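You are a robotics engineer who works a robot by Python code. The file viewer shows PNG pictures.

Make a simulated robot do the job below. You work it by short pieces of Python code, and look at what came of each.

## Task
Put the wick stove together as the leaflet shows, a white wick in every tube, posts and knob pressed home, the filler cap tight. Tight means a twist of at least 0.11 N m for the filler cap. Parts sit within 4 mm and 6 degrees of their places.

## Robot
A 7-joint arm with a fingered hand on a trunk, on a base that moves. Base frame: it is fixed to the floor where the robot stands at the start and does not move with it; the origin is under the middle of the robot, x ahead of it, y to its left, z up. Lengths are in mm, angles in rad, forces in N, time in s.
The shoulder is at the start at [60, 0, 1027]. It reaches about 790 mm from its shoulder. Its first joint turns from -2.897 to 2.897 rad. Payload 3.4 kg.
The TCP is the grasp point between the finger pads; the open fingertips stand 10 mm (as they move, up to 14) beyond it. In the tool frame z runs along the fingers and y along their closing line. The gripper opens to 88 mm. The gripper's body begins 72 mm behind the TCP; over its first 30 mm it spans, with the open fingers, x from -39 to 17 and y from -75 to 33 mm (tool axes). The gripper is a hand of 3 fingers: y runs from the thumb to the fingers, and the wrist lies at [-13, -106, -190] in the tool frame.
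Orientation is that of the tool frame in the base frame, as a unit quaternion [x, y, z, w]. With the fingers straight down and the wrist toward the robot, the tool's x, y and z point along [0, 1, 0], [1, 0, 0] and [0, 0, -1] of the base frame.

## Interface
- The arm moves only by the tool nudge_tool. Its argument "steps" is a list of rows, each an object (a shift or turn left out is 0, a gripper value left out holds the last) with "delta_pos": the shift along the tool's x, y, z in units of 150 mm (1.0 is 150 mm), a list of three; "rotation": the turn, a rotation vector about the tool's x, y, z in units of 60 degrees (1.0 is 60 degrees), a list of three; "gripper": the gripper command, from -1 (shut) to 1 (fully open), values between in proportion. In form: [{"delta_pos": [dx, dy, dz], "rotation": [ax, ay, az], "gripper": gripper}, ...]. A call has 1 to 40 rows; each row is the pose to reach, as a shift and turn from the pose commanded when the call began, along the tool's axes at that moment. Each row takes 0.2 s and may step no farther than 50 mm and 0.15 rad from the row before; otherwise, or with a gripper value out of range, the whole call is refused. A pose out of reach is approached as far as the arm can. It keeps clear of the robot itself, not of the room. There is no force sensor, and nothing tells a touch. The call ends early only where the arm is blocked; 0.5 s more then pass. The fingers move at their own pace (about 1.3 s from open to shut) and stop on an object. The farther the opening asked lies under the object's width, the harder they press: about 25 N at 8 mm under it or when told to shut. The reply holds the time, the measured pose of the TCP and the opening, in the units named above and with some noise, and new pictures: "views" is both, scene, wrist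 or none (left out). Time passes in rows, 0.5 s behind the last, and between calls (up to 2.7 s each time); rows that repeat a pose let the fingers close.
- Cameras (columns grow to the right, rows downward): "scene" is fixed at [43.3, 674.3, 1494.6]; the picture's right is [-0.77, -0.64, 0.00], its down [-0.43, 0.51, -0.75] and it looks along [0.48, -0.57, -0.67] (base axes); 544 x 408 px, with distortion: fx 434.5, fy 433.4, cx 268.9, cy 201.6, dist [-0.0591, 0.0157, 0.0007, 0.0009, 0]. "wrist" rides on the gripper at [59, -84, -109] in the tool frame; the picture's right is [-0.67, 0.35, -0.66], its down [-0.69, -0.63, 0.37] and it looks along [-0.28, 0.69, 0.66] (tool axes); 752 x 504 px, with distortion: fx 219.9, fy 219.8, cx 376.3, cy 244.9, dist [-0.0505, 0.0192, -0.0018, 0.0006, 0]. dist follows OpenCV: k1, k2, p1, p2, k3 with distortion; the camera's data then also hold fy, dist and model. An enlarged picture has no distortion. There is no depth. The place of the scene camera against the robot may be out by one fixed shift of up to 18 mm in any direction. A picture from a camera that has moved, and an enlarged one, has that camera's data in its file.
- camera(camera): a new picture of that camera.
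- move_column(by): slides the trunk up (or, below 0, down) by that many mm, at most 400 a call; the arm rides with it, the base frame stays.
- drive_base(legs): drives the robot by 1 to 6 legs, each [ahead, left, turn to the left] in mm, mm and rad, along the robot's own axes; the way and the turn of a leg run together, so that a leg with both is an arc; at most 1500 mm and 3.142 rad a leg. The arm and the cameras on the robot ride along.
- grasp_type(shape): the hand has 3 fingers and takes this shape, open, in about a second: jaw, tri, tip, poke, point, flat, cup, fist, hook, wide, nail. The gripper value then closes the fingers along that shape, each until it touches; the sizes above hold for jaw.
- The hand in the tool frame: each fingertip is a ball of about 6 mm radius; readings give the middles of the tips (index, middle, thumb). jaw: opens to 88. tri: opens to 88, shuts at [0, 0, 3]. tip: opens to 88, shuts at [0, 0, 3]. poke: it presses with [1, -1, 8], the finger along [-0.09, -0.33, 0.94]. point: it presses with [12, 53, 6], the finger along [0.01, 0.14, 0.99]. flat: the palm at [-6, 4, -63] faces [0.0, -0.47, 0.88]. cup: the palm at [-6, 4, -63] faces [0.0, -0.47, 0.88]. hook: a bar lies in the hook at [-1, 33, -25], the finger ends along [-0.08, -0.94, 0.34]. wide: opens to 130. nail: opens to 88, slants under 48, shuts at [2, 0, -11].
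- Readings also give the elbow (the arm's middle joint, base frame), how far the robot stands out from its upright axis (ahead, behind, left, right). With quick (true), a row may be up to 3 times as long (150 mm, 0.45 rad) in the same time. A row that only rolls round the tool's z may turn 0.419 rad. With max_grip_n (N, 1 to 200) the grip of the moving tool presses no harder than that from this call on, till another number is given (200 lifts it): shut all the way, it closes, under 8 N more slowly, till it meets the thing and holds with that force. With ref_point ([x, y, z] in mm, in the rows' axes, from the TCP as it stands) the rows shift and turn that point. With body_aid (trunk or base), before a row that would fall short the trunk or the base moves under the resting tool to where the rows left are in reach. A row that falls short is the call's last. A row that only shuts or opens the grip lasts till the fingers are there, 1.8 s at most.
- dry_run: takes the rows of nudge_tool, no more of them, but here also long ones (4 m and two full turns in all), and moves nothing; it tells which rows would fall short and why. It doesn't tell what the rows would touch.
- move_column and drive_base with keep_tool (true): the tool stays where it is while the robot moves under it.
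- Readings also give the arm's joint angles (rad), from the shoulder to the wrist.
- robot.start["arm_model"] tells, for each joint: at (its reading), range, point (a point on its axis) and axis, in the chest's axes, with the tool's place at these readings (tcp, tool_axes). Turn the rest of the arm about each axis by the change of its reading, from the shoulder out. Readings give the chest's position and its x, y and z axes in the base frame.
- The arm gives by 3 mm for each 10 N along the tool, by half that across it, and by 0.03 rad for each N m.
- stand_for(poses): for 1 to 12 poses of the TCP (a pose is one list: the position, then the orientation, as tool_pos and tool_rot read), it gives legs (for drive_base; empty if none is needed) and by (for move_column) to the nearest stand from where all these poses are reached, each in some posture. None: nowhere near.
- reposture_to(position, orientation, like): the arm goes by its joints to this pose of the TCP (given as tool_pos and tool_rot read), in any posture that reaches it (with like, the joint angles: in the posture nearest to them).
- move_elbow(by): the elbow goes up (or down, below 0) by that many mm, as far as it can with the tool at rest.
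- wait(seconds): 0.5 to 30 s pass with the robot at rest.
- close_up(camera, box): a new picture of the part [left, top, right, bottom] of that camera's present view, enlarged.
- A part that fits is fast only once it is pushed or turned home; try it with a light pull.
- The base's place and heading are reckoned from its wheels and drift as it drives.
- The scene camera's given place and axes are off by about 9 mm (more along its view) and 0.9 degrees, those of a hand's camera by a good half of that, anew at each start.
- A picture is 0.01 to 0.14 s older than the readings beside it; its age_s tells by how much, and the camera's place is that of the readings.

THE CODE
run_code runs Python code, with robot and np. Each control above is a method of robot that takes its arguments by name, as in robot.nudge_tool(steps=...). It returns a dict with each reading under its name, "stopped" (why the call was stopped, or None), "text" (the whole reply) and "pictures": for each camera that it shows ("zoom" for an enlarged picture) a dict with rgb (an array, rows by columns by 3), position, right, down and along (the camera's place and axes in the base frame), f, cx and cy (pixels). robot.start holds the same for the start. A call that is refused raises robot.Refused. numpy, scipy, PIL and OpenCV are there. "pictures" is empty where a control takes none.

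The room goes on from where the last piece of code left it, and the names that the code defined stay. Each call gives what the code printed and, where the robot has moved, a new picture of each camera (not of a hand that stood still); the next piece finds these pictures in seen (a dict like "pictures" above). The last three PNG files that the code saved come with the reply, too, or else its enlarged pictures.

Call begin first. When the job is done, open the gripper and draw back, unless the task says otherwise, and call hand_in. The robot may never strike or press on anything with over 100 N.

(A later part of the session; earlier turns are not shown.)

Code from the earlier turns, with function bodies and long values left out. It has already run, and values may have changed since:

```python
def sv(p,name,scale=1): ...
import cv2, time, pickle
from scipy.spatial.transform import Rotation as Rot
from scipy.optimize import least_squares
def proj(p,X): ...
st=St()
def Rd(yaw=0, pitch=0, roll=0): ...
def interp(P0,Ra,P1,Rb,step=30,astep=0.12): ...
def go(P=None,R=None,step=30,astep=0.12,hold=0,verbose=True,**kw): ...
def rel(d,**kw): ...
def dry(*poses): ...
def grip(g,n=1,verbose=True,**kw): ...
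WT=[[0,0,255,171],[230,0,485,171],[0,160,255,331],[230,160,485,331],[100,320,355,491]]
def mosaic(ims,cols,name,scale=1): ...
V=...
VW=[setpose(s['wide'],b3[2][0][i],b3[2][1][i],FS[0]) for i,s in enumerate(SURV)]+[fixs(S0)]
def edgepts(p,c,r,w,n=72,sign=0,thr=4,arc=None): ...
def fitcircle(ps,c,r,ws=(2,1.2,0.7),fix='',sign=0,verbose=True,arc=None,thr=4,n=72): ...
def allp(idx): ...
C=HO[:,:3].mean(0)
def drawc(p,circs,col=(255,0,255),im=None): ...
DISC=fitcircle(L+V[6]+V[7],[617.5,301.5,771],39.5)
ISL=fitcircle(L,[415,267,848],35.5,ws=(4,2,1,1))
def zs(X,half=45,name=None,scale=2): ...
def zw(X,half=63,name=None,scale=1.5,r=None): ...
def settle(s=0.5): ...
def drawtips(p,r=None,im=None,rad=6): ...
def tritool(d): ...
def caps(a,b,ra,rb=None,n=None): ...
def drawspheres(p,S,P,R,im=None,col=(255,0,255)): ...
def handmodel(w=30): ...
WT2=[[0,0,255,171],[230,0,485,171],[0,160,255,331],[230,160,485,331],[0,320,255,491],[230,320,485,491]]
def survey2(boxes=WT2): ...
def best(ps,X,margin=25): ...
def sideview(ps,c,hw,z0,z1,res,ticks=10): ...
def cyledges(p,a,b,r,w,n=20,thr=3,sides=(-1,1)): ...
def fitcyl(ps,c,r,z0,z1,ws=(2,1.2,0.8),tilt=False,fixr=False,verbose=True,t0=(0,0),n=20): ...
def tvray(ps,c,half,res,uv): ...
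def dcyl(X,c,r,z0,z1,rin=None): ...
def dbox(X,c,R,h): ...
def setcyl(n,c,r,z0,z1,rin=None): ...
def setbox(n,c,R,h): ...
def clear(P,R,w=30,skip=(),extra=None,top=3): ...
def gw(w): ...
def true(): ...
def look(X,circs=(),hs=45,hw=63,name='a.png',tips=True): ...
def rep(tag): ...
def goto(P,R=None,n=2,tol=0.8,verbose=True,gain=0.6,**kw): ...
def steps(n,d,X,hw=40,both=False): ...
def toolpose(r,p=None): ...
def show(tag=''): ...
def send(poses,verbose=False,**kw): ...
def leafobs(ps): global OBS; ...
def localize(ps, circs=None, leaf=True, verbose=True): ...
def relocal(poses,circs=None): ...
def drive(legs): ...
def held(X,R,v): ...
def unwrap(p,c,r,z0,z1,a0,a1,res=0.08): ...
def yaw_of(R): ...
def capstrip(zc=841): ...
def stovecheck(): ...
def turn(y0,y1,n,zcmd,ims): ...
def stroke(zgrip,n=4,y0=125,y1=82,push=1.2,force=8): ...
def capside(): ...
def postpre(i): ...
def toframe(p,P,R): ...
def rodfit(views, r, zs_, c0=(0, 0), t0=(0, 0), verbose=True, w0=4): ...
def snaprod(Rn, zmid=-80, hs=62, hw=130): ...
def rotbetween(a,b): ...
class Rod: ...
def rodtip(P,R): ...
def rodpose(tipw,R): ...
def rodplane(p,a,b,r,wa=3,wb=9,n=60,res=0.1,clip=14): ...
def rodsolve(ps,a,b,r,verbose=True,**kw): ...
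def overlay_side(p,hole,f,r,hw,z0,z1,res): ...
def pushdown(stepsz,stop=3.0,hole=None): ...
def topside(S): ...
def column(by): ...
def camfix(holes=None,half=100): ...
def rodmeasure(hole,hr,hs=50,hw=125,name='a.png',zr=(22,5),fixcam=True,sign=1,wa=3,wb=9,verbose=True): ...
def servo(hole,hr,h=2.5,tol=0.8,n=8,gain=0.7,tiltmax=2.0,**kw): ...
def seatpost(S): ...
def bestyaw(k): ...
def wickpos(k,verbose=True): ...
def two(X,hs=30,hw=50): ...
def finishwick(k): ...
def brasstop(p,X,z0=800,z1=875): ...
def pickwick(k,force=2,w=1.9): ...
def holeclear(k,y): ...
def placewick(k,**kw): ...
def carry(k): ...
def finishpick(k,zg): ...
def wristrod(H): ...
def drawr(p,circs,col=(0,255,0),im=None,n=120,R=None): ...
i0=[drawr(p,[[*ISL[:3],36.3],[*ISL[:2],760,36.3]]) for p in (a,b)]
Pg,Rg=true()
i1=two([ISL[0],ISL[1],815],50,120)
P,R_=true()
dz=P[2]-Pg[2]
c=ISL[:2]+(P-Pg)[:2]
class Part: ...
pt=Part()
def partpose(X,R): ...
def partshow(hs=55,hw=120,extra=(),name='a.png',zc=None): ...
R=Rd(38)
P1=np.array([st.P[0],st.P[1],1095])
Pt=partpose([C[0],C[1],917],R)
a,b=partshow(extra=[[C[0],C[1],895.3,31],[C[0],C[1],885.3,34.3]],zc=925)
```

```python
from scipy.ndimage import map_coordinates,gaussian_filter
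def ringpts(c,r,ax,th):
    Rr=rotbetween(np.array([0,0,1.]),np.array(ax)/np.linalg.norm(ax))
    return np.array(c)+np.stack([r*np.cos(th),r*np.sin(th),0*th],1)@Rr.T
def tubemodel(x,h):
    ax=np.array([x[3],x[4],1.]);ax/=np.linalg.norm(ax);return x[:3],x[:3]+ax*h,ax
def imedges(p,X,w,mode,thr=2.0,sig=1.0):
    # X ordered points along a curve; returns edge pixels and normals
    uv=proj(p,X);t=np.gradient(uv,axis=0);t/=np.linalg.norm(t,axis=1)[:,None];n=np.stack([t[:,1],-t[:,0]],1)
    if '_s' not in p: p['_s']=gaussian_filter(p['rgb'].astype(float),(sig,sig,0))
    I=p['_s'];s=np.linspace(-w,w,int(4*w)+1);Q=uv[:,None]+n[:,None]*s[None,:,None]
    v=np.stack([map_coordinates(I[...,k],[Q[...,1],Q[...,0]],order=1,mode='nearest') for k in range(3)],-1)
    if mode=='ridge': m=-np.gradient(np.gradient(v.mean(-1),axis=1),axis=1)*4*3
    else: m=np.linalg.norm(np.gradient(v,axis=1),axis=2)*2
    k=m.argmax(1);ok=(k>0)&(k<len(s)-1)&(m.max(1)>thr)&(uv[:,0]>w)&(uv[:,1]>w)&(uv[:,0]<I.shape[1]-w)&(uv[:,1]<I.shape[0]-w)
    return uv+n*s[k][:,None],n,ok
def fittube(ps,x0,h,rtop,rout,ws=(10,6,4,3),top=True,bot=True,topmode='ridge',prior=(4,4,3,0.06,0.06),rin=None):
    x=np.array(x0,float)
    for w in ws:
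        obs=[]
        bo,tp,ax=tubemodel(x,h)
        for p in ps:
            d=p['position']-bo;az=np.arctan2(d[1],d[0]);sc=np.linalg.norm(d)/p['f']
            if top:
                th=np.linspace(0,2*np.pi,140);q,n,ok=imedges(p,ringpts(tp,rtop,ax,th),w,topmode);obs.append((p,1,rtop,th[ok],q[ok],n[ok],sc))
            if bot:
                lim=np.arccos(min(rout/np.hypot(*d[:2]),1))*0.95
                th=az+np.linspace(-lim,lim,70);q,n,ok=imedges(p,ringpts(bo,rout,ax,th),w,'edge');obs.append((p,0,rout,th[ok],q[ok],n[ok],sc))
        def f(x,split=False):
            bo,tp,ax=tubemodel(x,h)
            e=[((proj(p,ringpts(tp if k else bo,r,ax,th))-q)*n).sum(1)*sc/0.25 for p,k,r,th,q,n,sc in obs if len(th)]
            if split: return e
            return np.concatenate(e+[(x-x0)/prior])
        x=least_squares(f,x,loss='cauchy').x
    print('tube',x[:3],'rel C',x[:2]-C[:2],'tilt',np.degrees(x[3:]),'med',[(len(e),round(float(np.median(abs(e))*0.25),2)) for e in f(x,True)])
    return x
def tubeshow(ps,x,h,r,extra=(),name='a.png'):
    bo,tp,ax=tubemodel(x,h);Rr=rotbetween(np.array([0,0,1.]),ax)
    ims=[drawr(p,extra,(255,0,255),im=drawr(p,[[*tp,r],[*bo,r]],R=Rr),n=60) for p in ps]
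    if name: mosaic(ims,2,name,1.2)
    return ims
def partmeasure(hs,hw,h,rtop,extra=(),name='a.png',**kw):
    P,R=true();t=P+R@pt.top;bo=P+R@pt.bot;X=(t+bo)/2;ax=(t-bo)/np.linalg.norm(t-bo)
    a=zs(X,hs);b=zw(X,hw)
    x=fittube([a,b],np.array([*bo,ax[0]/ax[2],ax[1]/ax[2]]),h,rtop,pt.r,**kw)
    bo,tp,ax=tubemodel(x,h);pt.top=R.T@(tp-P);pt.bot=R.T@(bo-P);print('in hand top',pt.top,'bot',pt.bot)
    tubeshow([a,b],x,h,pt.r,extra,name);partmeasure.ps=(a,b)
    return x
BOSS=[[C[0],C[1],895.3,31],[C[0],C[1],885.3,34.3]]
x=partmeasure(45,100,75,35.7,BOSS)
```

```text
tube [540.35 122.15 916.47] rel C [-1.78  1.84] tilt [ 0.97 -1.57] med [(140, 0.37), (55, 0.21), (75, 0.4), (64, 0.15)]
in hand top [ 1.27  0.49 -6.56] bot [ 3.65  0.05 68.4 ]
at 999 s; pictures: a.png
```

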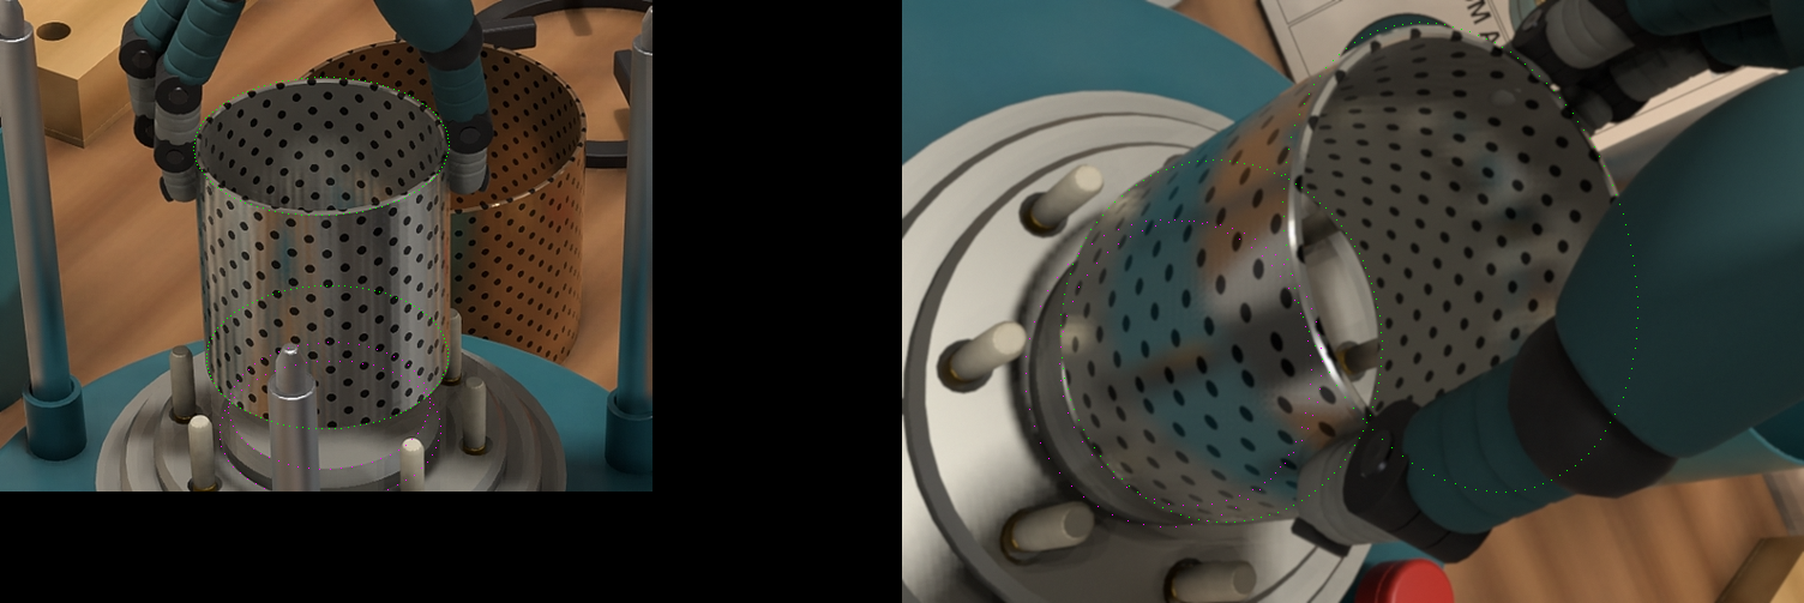

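```python
def partaim(X,step=8,level=True,tol=0.6):
    P,R=true();ax=R@(pt.top-pt.bot);ax/=np.linalg.norm(ax)
    dR=rotbetween(ax,np.array([0,0,1.])) if level else np.eye(3)
    goto(np.array(X,float)-dR@R@pt.bot,dR@st.R,step=step,tol=tol,verbose=False)
partaim([C[0],C[1],899])
x=partmeasure(48,100,75,35.7,BOSS,ws=(6,4,3))
```

```text
tube [541.2  120.71 899.97] rel C [-0.93  0.4 ] tilt [ 0.34 -0.33] med [(137, 0.36), (49, 0.37), (81, 0.37), (51, 0.13)]
in hand top [ 1.49 -0.36 -8.17] bot [ 4.3  -0.57 66.78]
at 1002 s; pictures: scene, wrist, a.png
```

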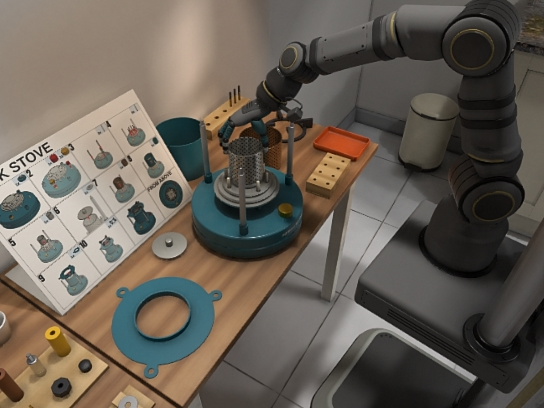

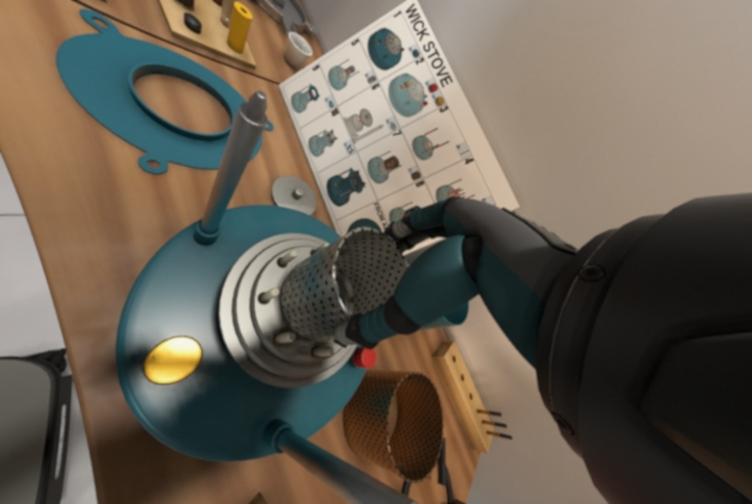

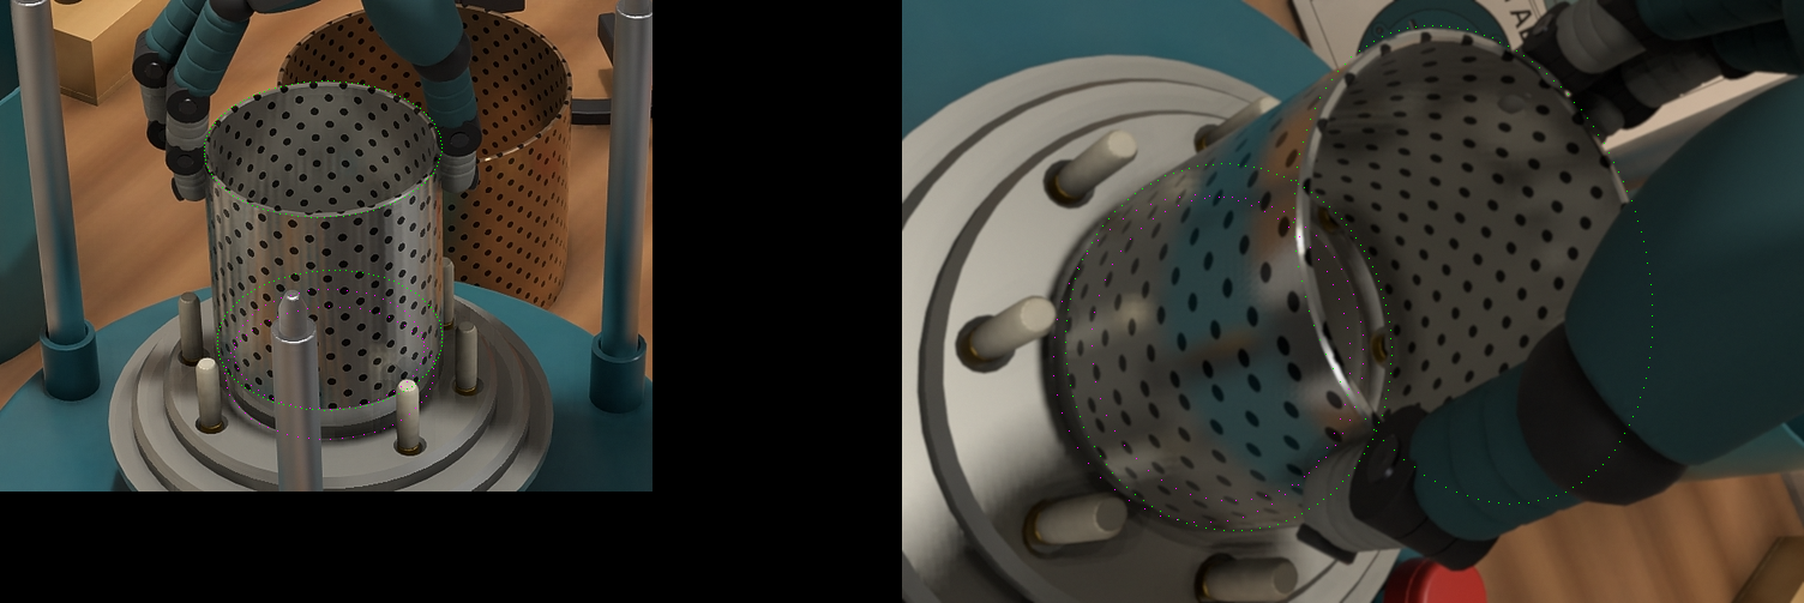

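```python
def partdown(steps,stop=2.5):
    base=(true()[0]-st.P)[2]
    for d in steps:
        rel(d if np.ndim(d) else [0,0,-d],step=3,verbose=False);P,R=true();dev=P-st.P
        print('bottom',P+R@pt.bot,'dev',dev,st.r['width'],st.r['fingertips'])
        if dev[2]-base>stop: return True
    return False
partdown([[0.3,-0.2,-5],4,3,2.5])
x=partmeasure(48,100,75,35.7,BOSS,ws=(8,5,3))
```

```text
bottom [540.81 120.2  895.35] dev [1.77 2.47 0.46] 70.2 [[7.4, 40.0, 3.0], [-7.7, 41.1, 4.1], [-0.3, -41.4, 3.8]]
bottom [541.3  121.69 891.88] dev [2.27 3.94 0.99] 70.2 [[7.4, 40.0, 3.0], [-7.7, 41.1, 4.1], [-0.3, -41.4, 3.8]]
bottom [541.74 121.99 889.84] dev [2.66 4.06 1.94] 70.2 [[7.4, 40.0, 3.0], [-7.7, 41.1, 4.1], [-0.3, -41.4, 3.8]]
bottom [541.34 121.36 886.29] dev [2.26 3.53 0.9 ] 70.2 [[7.4, 40.0, 3.0], [-7.7, 41.1, 4.1], [-0.3, -41.4, 3.8]]
tube [541.97 120.18 886.39] rel C [-0.16 -0.13] tilt [-0.02  0.52] med [(135, 0.4), (42, 0.36), (78, 0.27), (59, 0.15)]
in hand top [ 1.38 -0.22 -8.26] bot [ 2.98 -0.8  66.72]
at 1005 s; pictures: scene, wrist, a.png
```

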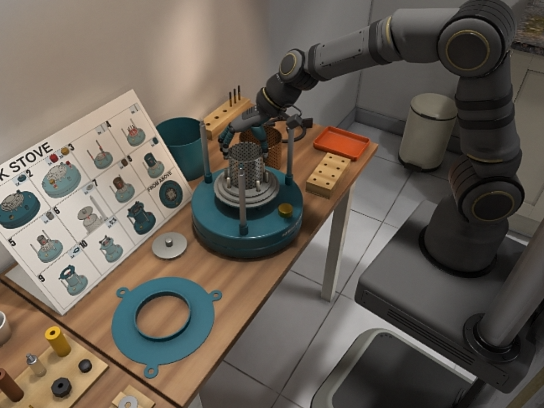

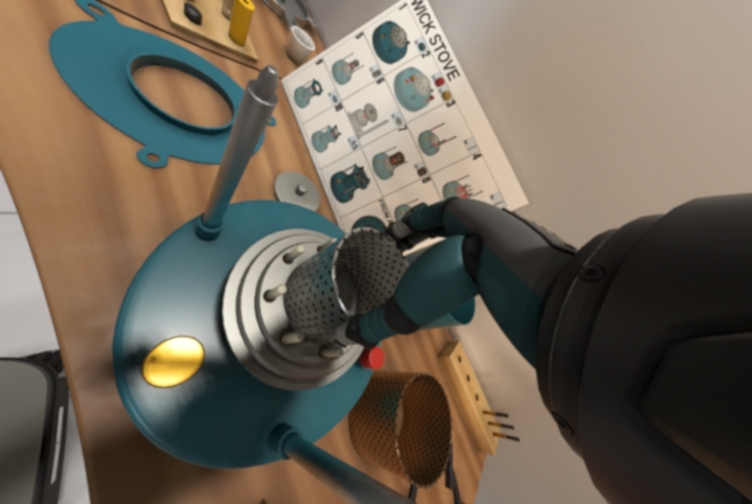

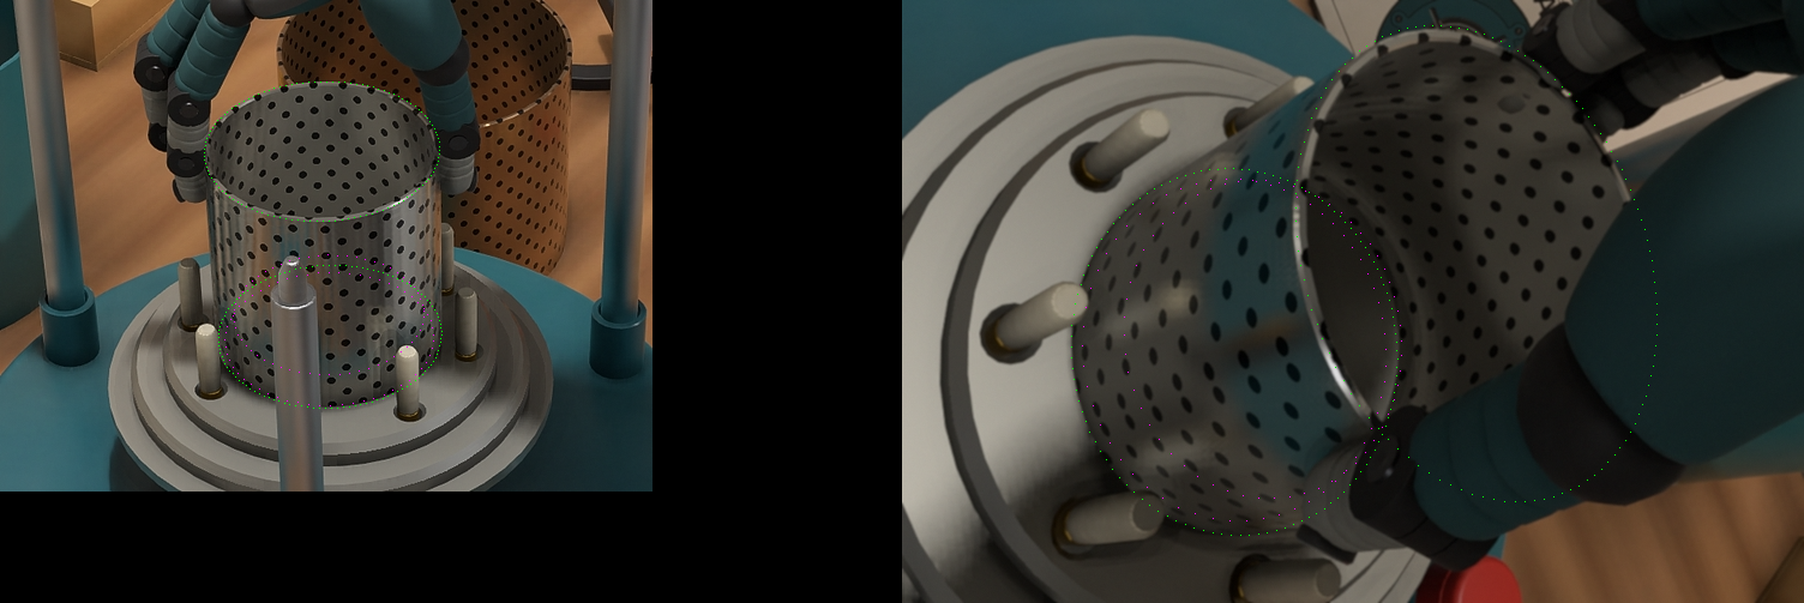

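```python
partdown([1.5,1.5],stop=1.8)
grip(1.0,verbose=False);rel([0,0,35],step=8,verbose=False);go([st.P[0],st.P[1],1050],verbose=False);settle()
a=zs([C[0],C[1],925],48);b=zw([C[0],C[1],925],70)
x=fittube([a,b],np.array([C[0],C[1],885.3,0,0]),75,35.7,36.6,ws=(6,4,3));tubeshow([a,b],x,75,36.6)
setcyl('isl',C,36.6,885,960.5)
print(DISC)
for y in range(-30,120,15):
    print(y,[clear([DISC[0],DISC[1],z],Rd(y),30,skip=('disc','disck','table'),top=1)[0] for z in (782,830,900,950)],dry(([DISC[0],DISC[1],1045],Rd(y)),([DISC[0],DISC[1],782],Rd(y))).split('\n')[0][:90])
```

```text
bottom [542.03 119.85 886.01] dev [2.24 3.1  2.02] 70.0 [[7.4, 40.0, 3.0], [-7.3, 39.4, 2.8], [-0.3, -41.4, 3.8]]
bottom [541.74 119.74 885.79] dev [1.92 2.98 3.3 ] 69.8 [[7.4, 40.0, 3.0], [-7.3, 39.4, 2.8], [-0.3, -41.4, 3.8]]
tube [542.61 119.52 885.62] rel C [ 0.48 -0.79] tilt [-0.17  0.33] med [(136, 0.41), (46, 0.39), (113, 0.23), (67, 0.13)]
[618.24 301.88 769.34  39.37]
-30 [(28.0, 'leaflet'), (51.4, 'tank'), (82.3, 'tank'), (110.4, 'leaflet')] would fall short: row 1 (row 1: the arm is stretched; short by 7.0 mm and 0.035 rad; anoth
-15 [(25.5, 'leaflet'), (49.0, 'leaflet'), (81.0, 'P1'), (100.9, 'P1')] every row is in reach
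0 [(20.9, 'leaflet'), (29.0, 'P1'), (63.2, 'P1'), (93.5, 'P1')] every row is in reach
15 [(8.6, 'P1'), (10.3, 'P1'), (51.2, 'P1'), (89.1, 'P1')] every row is in reach
30 [(4.4, 'P1'), (6.3, 'P1'), (48.7, 'P1'), (89.6, 'P1')] every row is in reach
45 [(7.4, 'isl'), (19.3, 'P1'), (53.4, 'P1'), (78.5, 'P1')] every row is in reach
60 [(-0.3, 'isl'), (25.0, 'isl'), (36.9, 'P1'), (66.7, 'P1')] every row is in reach
75 [(6.9, 'isl'), (18.6, 'P0'), (38.2, 'P1'), (67.6, 'P1')] would fall short: row 1 (row 1: the arm is stretched; short by 8.0 mm and 0.017 rad; anoth
90 [(2.9, 'P0'), (4.8, 'P0'), (47.9, 'P0'), (80.6, 'P1')] would fall short: row 1, 2 (row 1: the arm is stretched; short by 29.0 mm and 0.122 rad; a
105 [(6.3, 'P0'), (8.1, 'P0'), (49.8, 'P0'), (88.7, 'P0')] would fall short: row 1, 2 (row 1: the arm is stretched; short by 47.0 mm and 0.279 rad; n
at 1015 s; pictures: scene, wrist, a.png
```

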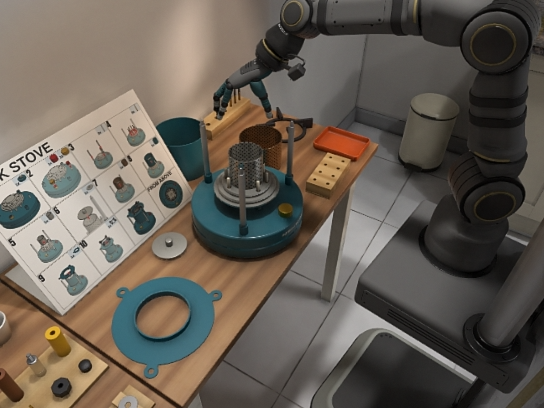

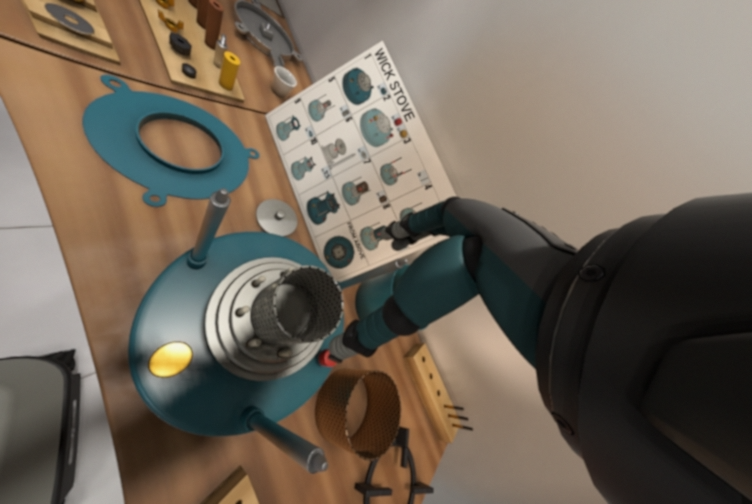

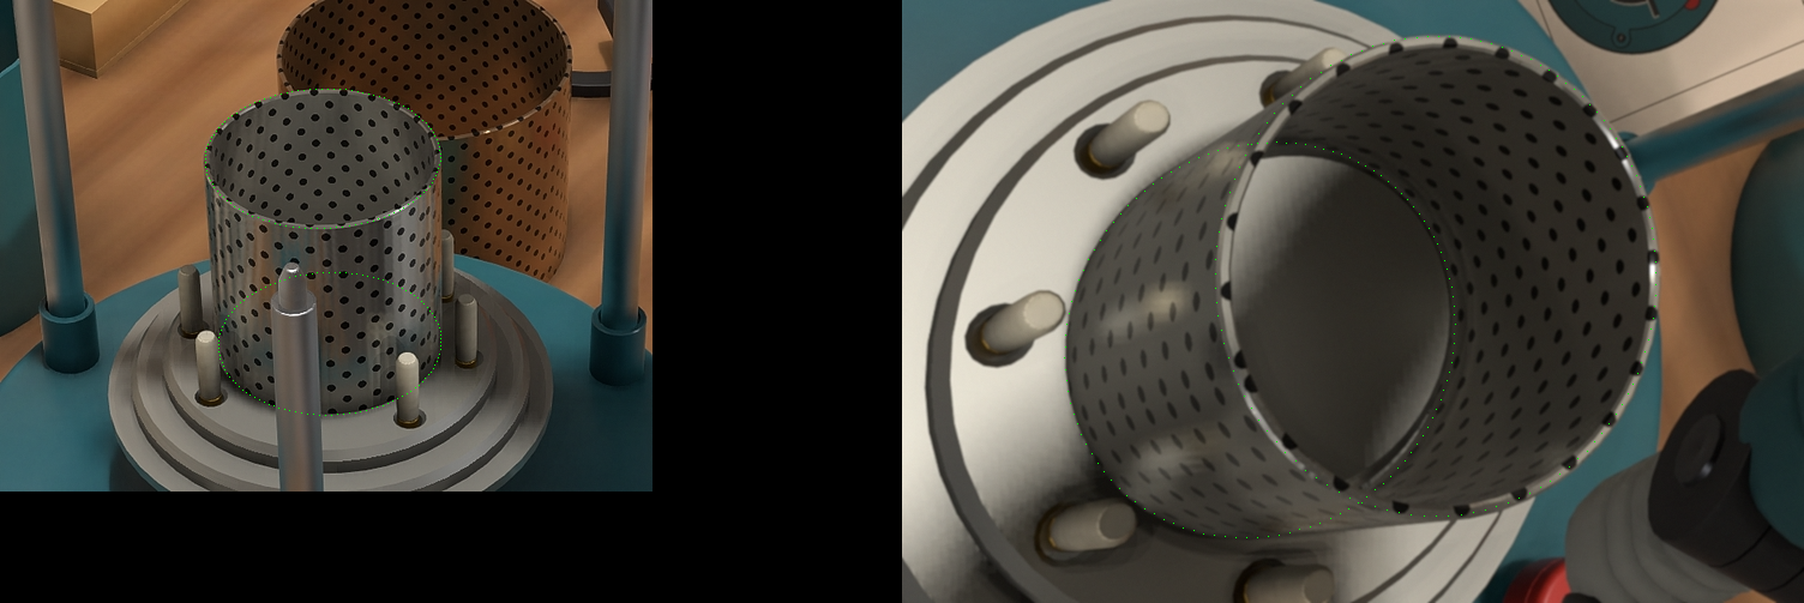

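```python
print(WT,WT2)
print(st.r['text'])
for P_,y in (([560,130,1060],20),([560,200,1060],45)):
    go(P_,Rd(y),verbose=False);survey2(WT);(Rn,Pn),(Ro,Po)=localize(V[-1]);print(Pn-Po,np.degrees(Rot.from_matrix(Rn@Ro.T).as_rotvec()))
```

```text
[[0, 0, 255, 171], [230, 0, 485, 171], [0, 160, 255, 331], [230, 160, 485, 331], [100, 320, 355, 491]] [[0, 0, 255, 171], [230, 0, 485, 171], [0, 160, 255, 331], [230, 160, 485, 331], [0, 320, 255, 491], [230, 320, 485, 491]]
t: 1014.2
tool_pos: [543.1, 120.0, 1051.1]
tool_rot: [0.437, 0.899, -0.006, 0.013]
width: 81.5
shape: tri
fingertips: [[7.0, 48.2, 2.5], [-7.9, 50.2, 3.9], [-0.4, -50.8, 1.4]]
joint angles: [-0.63, 0.112, -0.539, 1.726, 0.513, 0.798, -0.826]
elbow: [154.4, 20.6, 1284.3]
trunk travel left (down, up): [-502.0, 88.0]
robot x, y, heading: [42.1, 1.4, 0.0]
stands out: [563.0, 268.0, 252.0, 253.0]
chest position: [37.7, 1.6, 1028.6]
chest axes: [[1.0, 0.001, 0.0003], [-0.001, 1.0, -0.0007], [-0.0003, 0.0007, 1.0]]
view 34
loc [-0.44 -0.72 -0.2  -0.   -0.02  0.05] nleaf 100 nedge 136 med 0.41
[-0.44 -0.72 -0.2 ] [-0.   -0.02  0.05]
view 35
loc [-0.07  0.27  0.31 -0.08 -0.01 -0.01] nleaf 68 nedge 98 med 0.46
[-0.07  0.27  0.31] [-0.08 -0.01 -0.01]
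at 1024 s; pictures: scene, wrist, 1920_zoom.png, 1921_zoom.png, 1922_zoom.png
```

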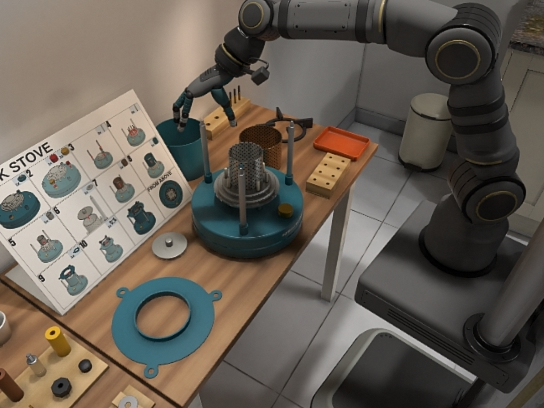

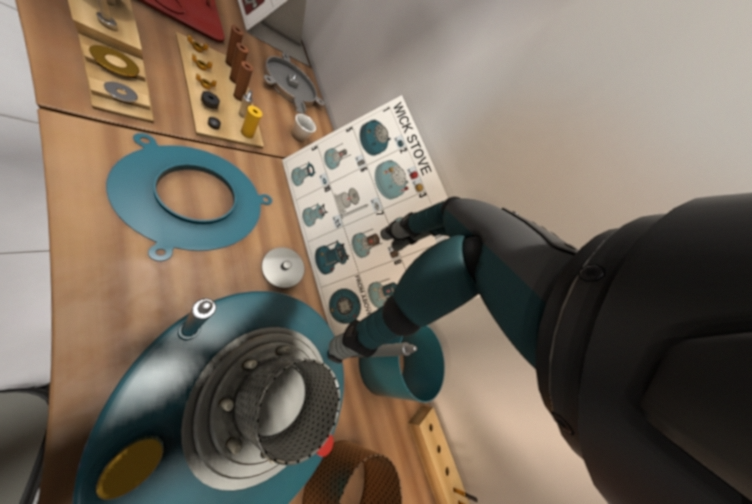

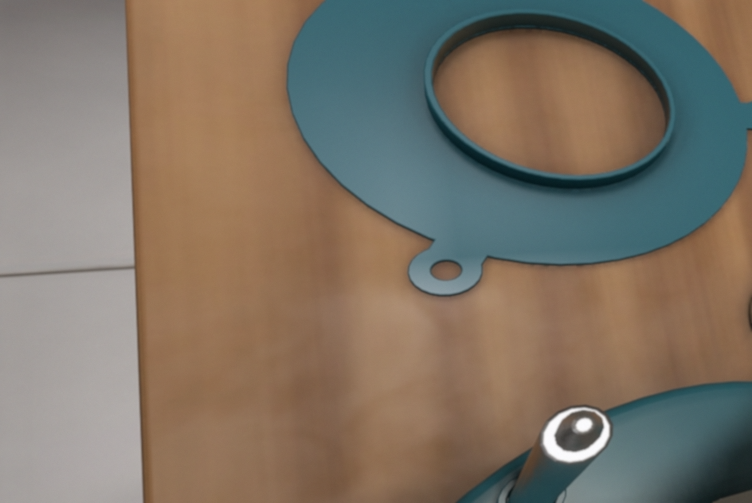

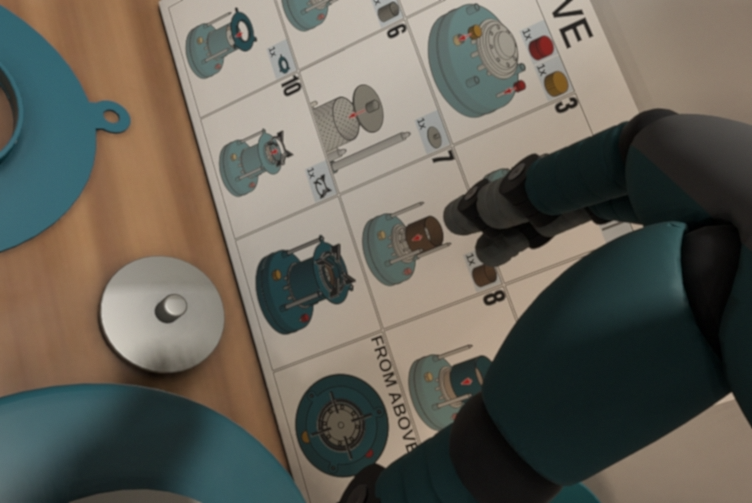

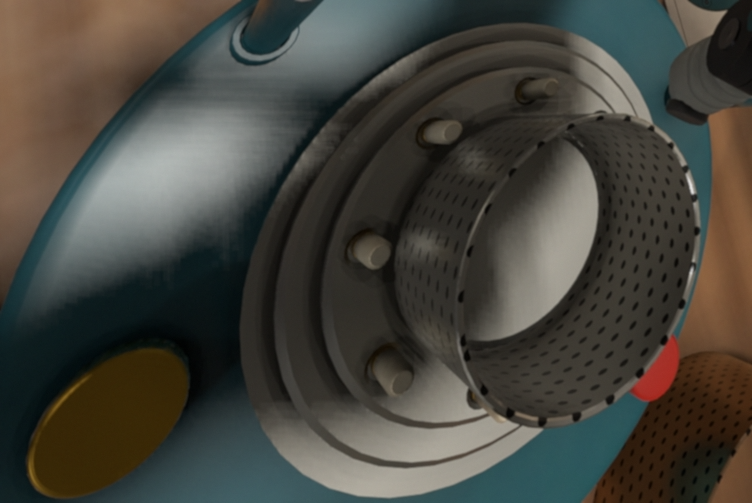

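```python
go([520,100,1070],Rd(20),verbose=False)
drive([[0,180,0]])
relocal([([560,130,1060],Rd(20)),([560,200,1060],Rd(35))])
sv(VW[-1]['rgb'],'a.png',1)
```

```text
None [39.7, 176.0, 0.001]
after drive t 1029.4 P [ 521.23  279.59 1070.36] dev [ 1.18  3.97 -0.06] aerr [ 0.57 -0.31 -0.39] w 81.5 stop None
view 36
loc [-0.27  2.75 -0.37 -0.02  0.06  0.02] nleaf 98 nedge 128 med 0.45
view 37
loc [-0.09  3.5   0.13 -0.03  0.04  0.02] nleaf 79 nedge 97 med 0.49
dth [0.02 0.02] res [[-0.1  -0.38 -0.25]
 [ 0.1   0.38  0.25]]
relocal t 1035.7 P [ 560.67  206.85 1061.02] dev [0.86 3.68 1.14] aerr [ 0.41 -0.19 -0.55] w 81.5 stop None
at 1036 s; pictures: scene, wrist, a.png
```

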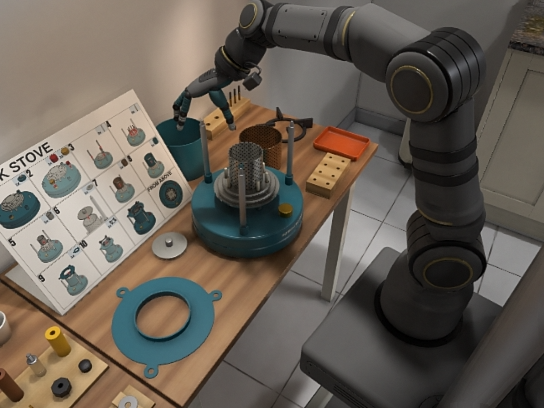

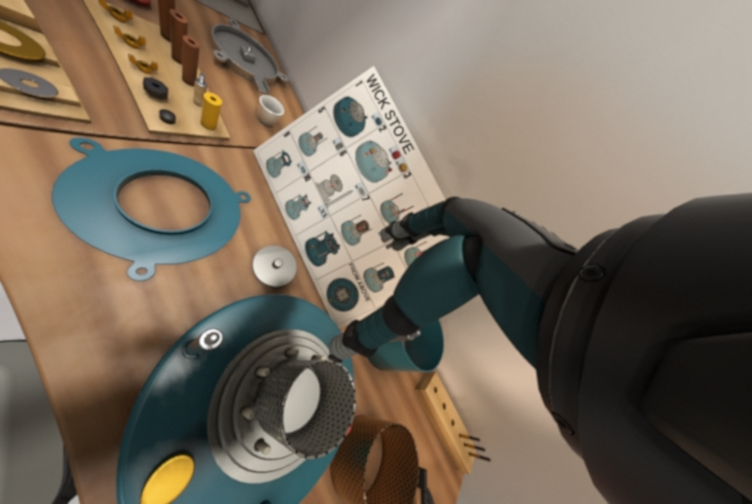

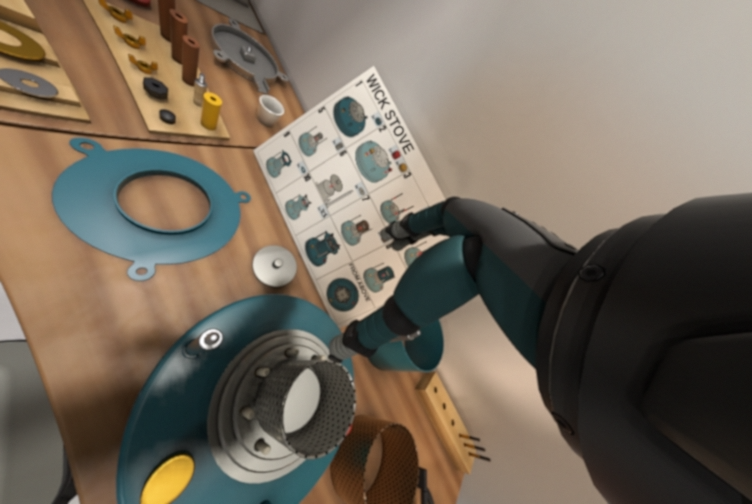

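```python
R=Rd(-8)
A=np.array([DISC[0],DISC[1],1050])
print(dry((A,R),([DISC[0],DISC[1],780],R)).split('\n')[0])
send([(p,r_,gw(28)) for p,r_ in interp(st.P,st.R,A-st.off,R,30)])
goto([DISC[0],DISC[1],900],R,step=25);print(st.r['elbow'])
goto([DISC[0],DISC[1],830],R,step=15);print(st.r['elbow'],st.r['fingertips'])
a=zs([DISC[0],DISC[1],785],35);b=zw([DISC[0],DISC[1],775],70)
x=fitcircle([b],DISC[:3],DISC[3],fix='z')
mosaic([drawr(p,[DISC,[*DISC[:2],769.3,7],[*DISC[:2],788,7]]) for p in (a,b)],2,'a.png',1.2)
```

```text
every row is in reach
at [618.34 303.25 899.8 ] miss [ 0.09  1.37 -0.2 ] off [2.92 4.25 0.82] aerr [ 0.58 -0.27 -0.36] w 27.3
[230.0, 295.0, 1225.5]
at [617.68 302.26 830.3 ] miss [-0.56  0.38  0.3 ] off [2.83 5.15 0.77] aerr [ 0.62 -0.2  -0.37] w 27.3
[255.0, 300.3, 1197.4] [[6.9, 19.1, 2.7], [-7.4, 20.0, 2.7], [0.5, -20.1, 3.2]]
circle [618.28 302.51 769.34  39.28] n 64 med 0.13
at 1045 s; pictures: scene, wrist, a.png
```

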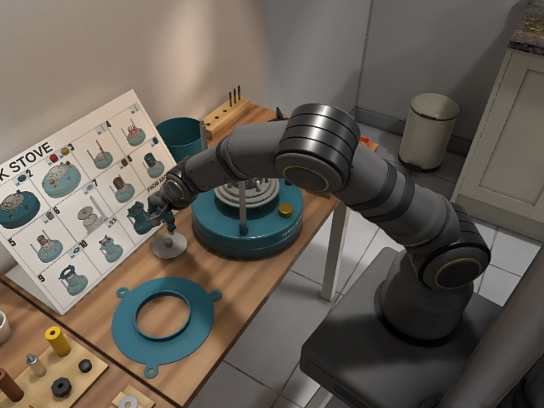

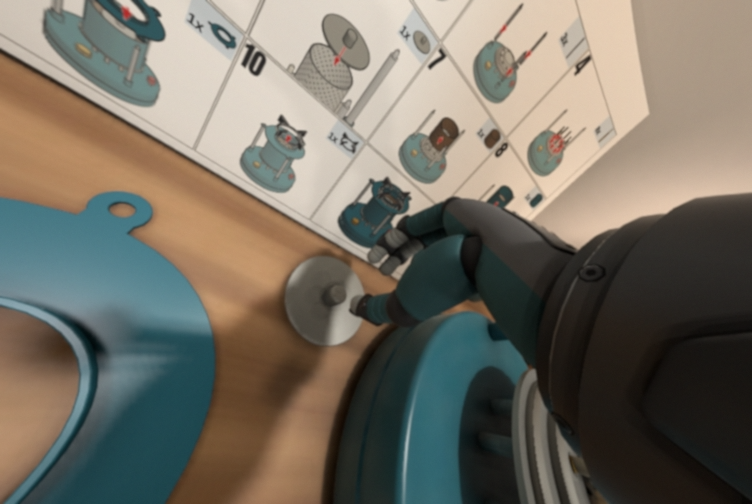

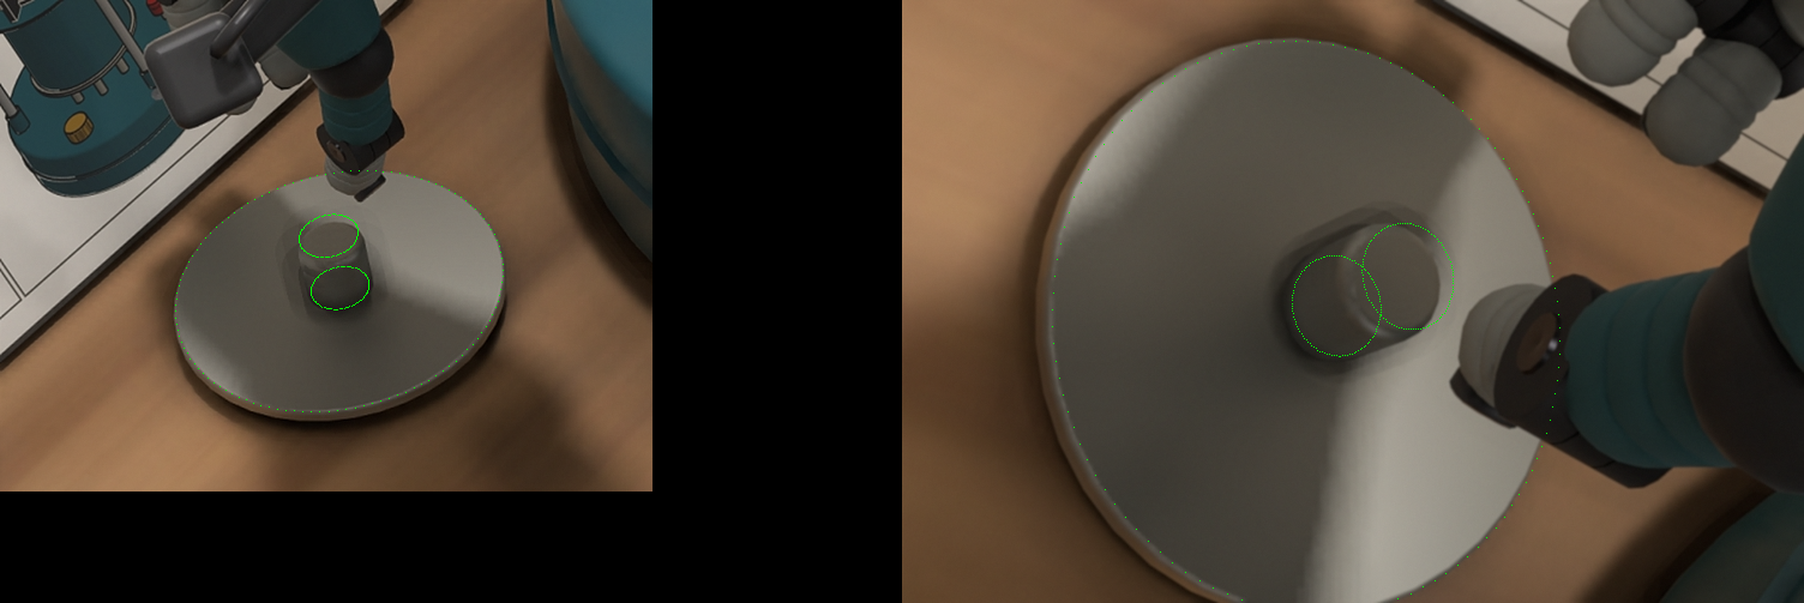

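```python
K=np.array([618.2,302.3,781.3])
goto(K-R@np.array([0,1.0,0])+[0,0,15],R,step=12);goto(K-R@np.array([0,1.0,0]),R,step=5,tol=0.6)
grip(gw(6),max_grip_n=6,verbose=False);settle();Pg,Rg=true();print(Pg,st.r['fingertips'],st.r['width'])
i1=two([*K[:2],775],35,70)
rel([0,0,15],step=5,verbose=False);settle(1);P,R_=true();print(P,st.r['fingertips'],st.r['width'])
c=np.array([*K[:2],769.3])+P-Pg
a=zs(c,35);b=zw(c,100)
mosaic([drawr(p,[[*c,39.3]]) for p in (a,b)],2,'a.png',1.2);mosaic(i1,2,'b.png',1.2)
```

```text
at [617.35 303.12 796.34] miss [0.14 0.68 0.04] off [2.88 5.94 0.87] aerr [ 0.61 -0.23 -0.42] w 27.3
at [617.86 302.21 782.74] miss [ 0.65 -0.23  1.44] off [2.9  6.04 1.39] aerr [ 0.62 -0.26 -0.41] w 27.3
[617.62 302.44 781.98] [[8.0, 10.2, 3.0], [-7.6, 10.3, 3.8], [1.5, -12.1, 1.6]] 10.5
[617.91 303.37 796.78] [[8.0, 10.2, 3.0], [-7.6, 10.3, 3.8], [1.5, -12.1, 1.6]] 10.5
at 1053 s; pictures: scene, wrist, a.png, b.png
```

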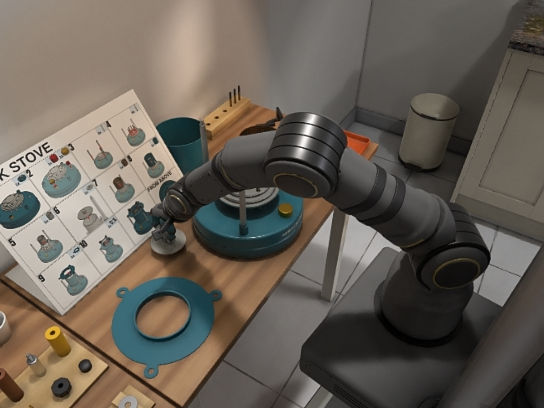

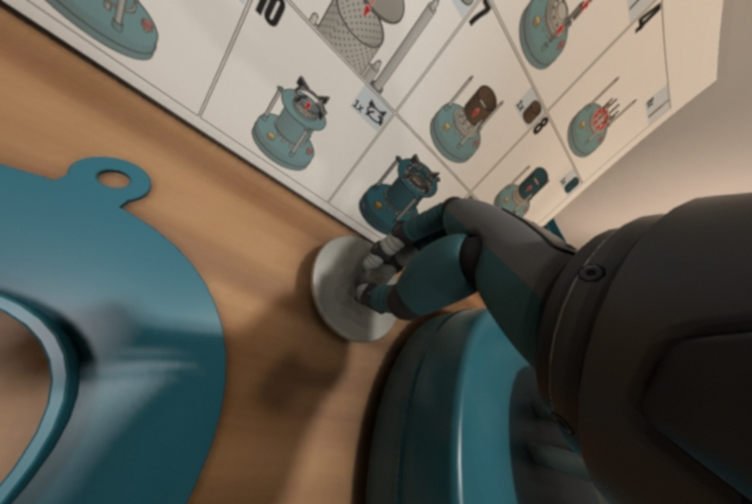

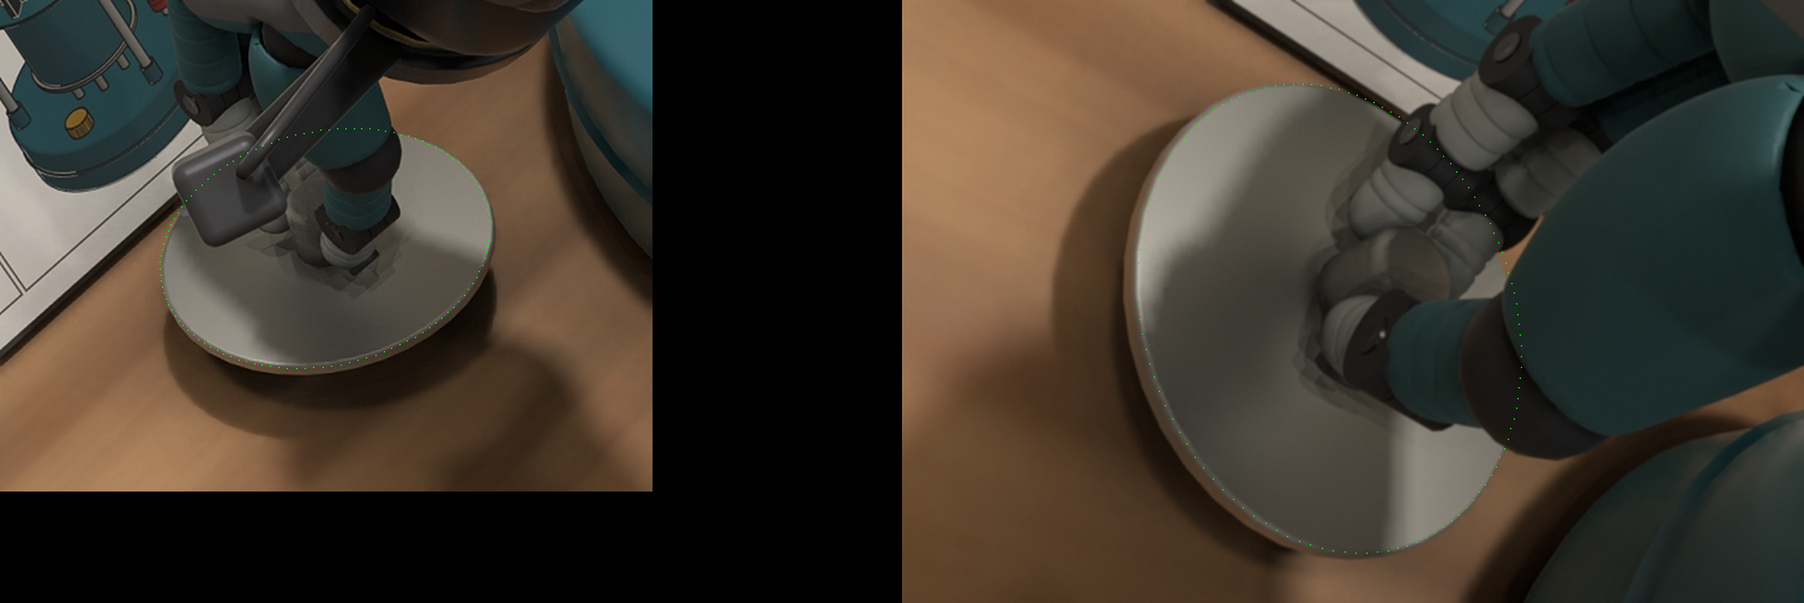

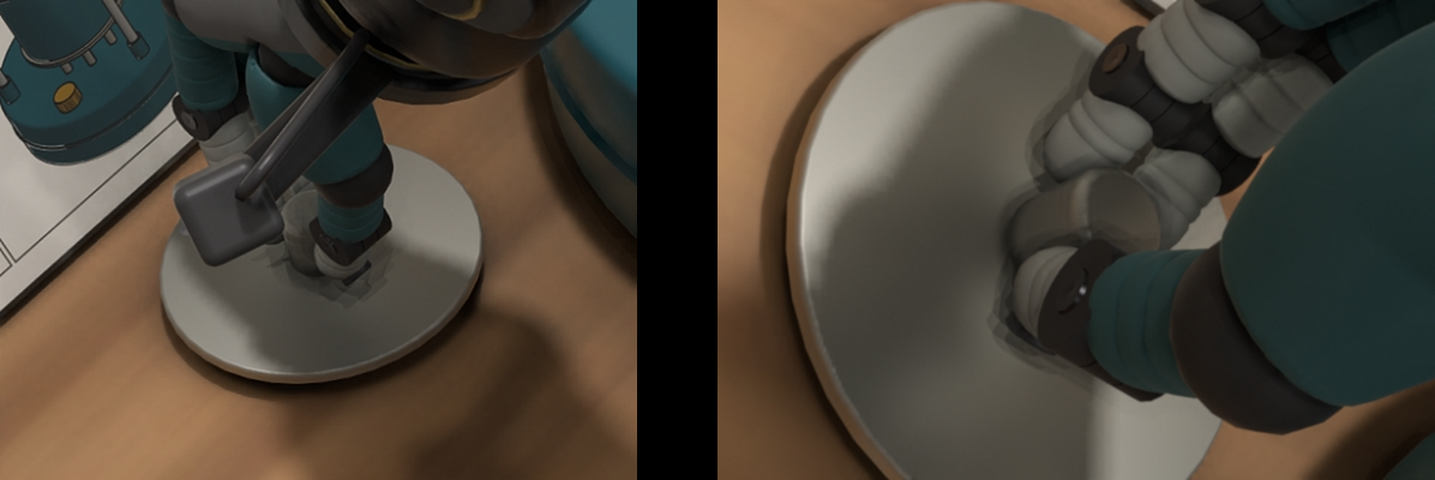

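```python
pt.top=Rg.T@(np.array([*K[:2],769.3])-Pg);pt.bot=Rg.T@(np.array([*K[:2],766.3])-Pg);pt.r=39.6
R2=Rd(40);P1=np.array([st.P[0]-5,st.P[1],1050]);Pt=partpose([C[0],C[1],975],R2)
print(dry((P1,R),([Pt[0],Pt[1],1050],R2),(Pt-[0,0,20],R2)).split('\n')[0])
send(interp(st.P,st.R,P1,R,22)+interp(P1,R,np.array([Pt[0],Pt[1],1050])-st.off,R2,22,0.1))
goto(Pt,R2,step=15)
def fitring(ps,x0,r,ws=(8,5,3),prior=(4,4,3,0.06,0.06),mode='edge',arcs=None,verbose=True):
    x=np.array(x0,float)
    for w in ws:
        obs=[]
        for j,p in enumerate(ps):
            sc=np.linalg.norm(p['position']-x[:3])/p['f']
            th=np.linspace(0,2*np.pi,140) if arcs is None or arcs[j] is None else np.radians(np.linspace(*arcs[j],100))
            q,n,ok=imedges(p,ringpts(x[:3],r,[x[3],x[4],1],th),w,mode);obs.append((p,th[ok],q[ok],n[ok],sc))
        def f(x,split=False):
            e=[((proj(p,ringpts(x[:3],r,[x[3],x[4],1],th))-q)*n).sum(1)*sc/0.25 for p,th,q,n,sc in obs if len(th)]
            if split: return e
            return np.concatenate(e+[(x-x0)/prior])
        x=least_squares(f,x,loss='cauchy').x
    if verbose: print('ring',x[:3],'rel C',x[:2]-C[:2],'tilt',np.degrees(x[3:]),'med',[(len(e),round(float(np.median(abs(e))*0.25),2)) for e in f(x,True)])
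    return x
def ringmeasure(hs,hw,r,extra=(),name='a.png',**kw):
    P,R=true();t=P+R@pt.top;bo=P+R@pt.bot;h=np.linalg.norm(t-bo);ax=(t-bo)/h
    a=zs(t-[0,0,8],hs);b=zw(t-[0,0,8],hw)
    x=fitring([a,b],np.array([*t,ax[0]/ax[2],ax[1]/ax[2]]),r,**kw);ax=np.array([x[3],x[4],1]);ax/=np.linalg.norm(ax)
    pt.top=R.T@(x[:3]-P);pt.bot=R.T@(x[:3]-ax*h-P);print('in hand',pt.top,np.degrees((pt.bot-pt.top)[:2]/h))
    ims=[drawr(p,extra,(255,0,255),im=drawr(p,[[*x[:3],r]],R=rotbetween(np.array([0,0,1.]),ax)),n=60) for p in (a,b)]
    if name: mosaic(ims,2,name,1.2)
    ringmeasure.ps=(a,b);return x
ISR=[[C[0],C[1],960.3,36.6]]
x=ringmeasure(36,100,39.3,ISR)
```

```text
every row is in reach
at [540.76 119.85 990.48] miss [-0.79 -0.27 -0.2 ] off [1.89 5.21 0.03] aerr [ 0.7  -0.47 -0.33] w 10.8
ring [540.41 120.13 975.29] rel C [-1.72 -0.18] tilt [-0.22  1.73] med [(102, 0.18), (90, 0.19)]
in hand [ 0.38 -0.31 15.19] [-1.71 -1.75]
at 1060 s; pictures: scene, wrist, a.png
```

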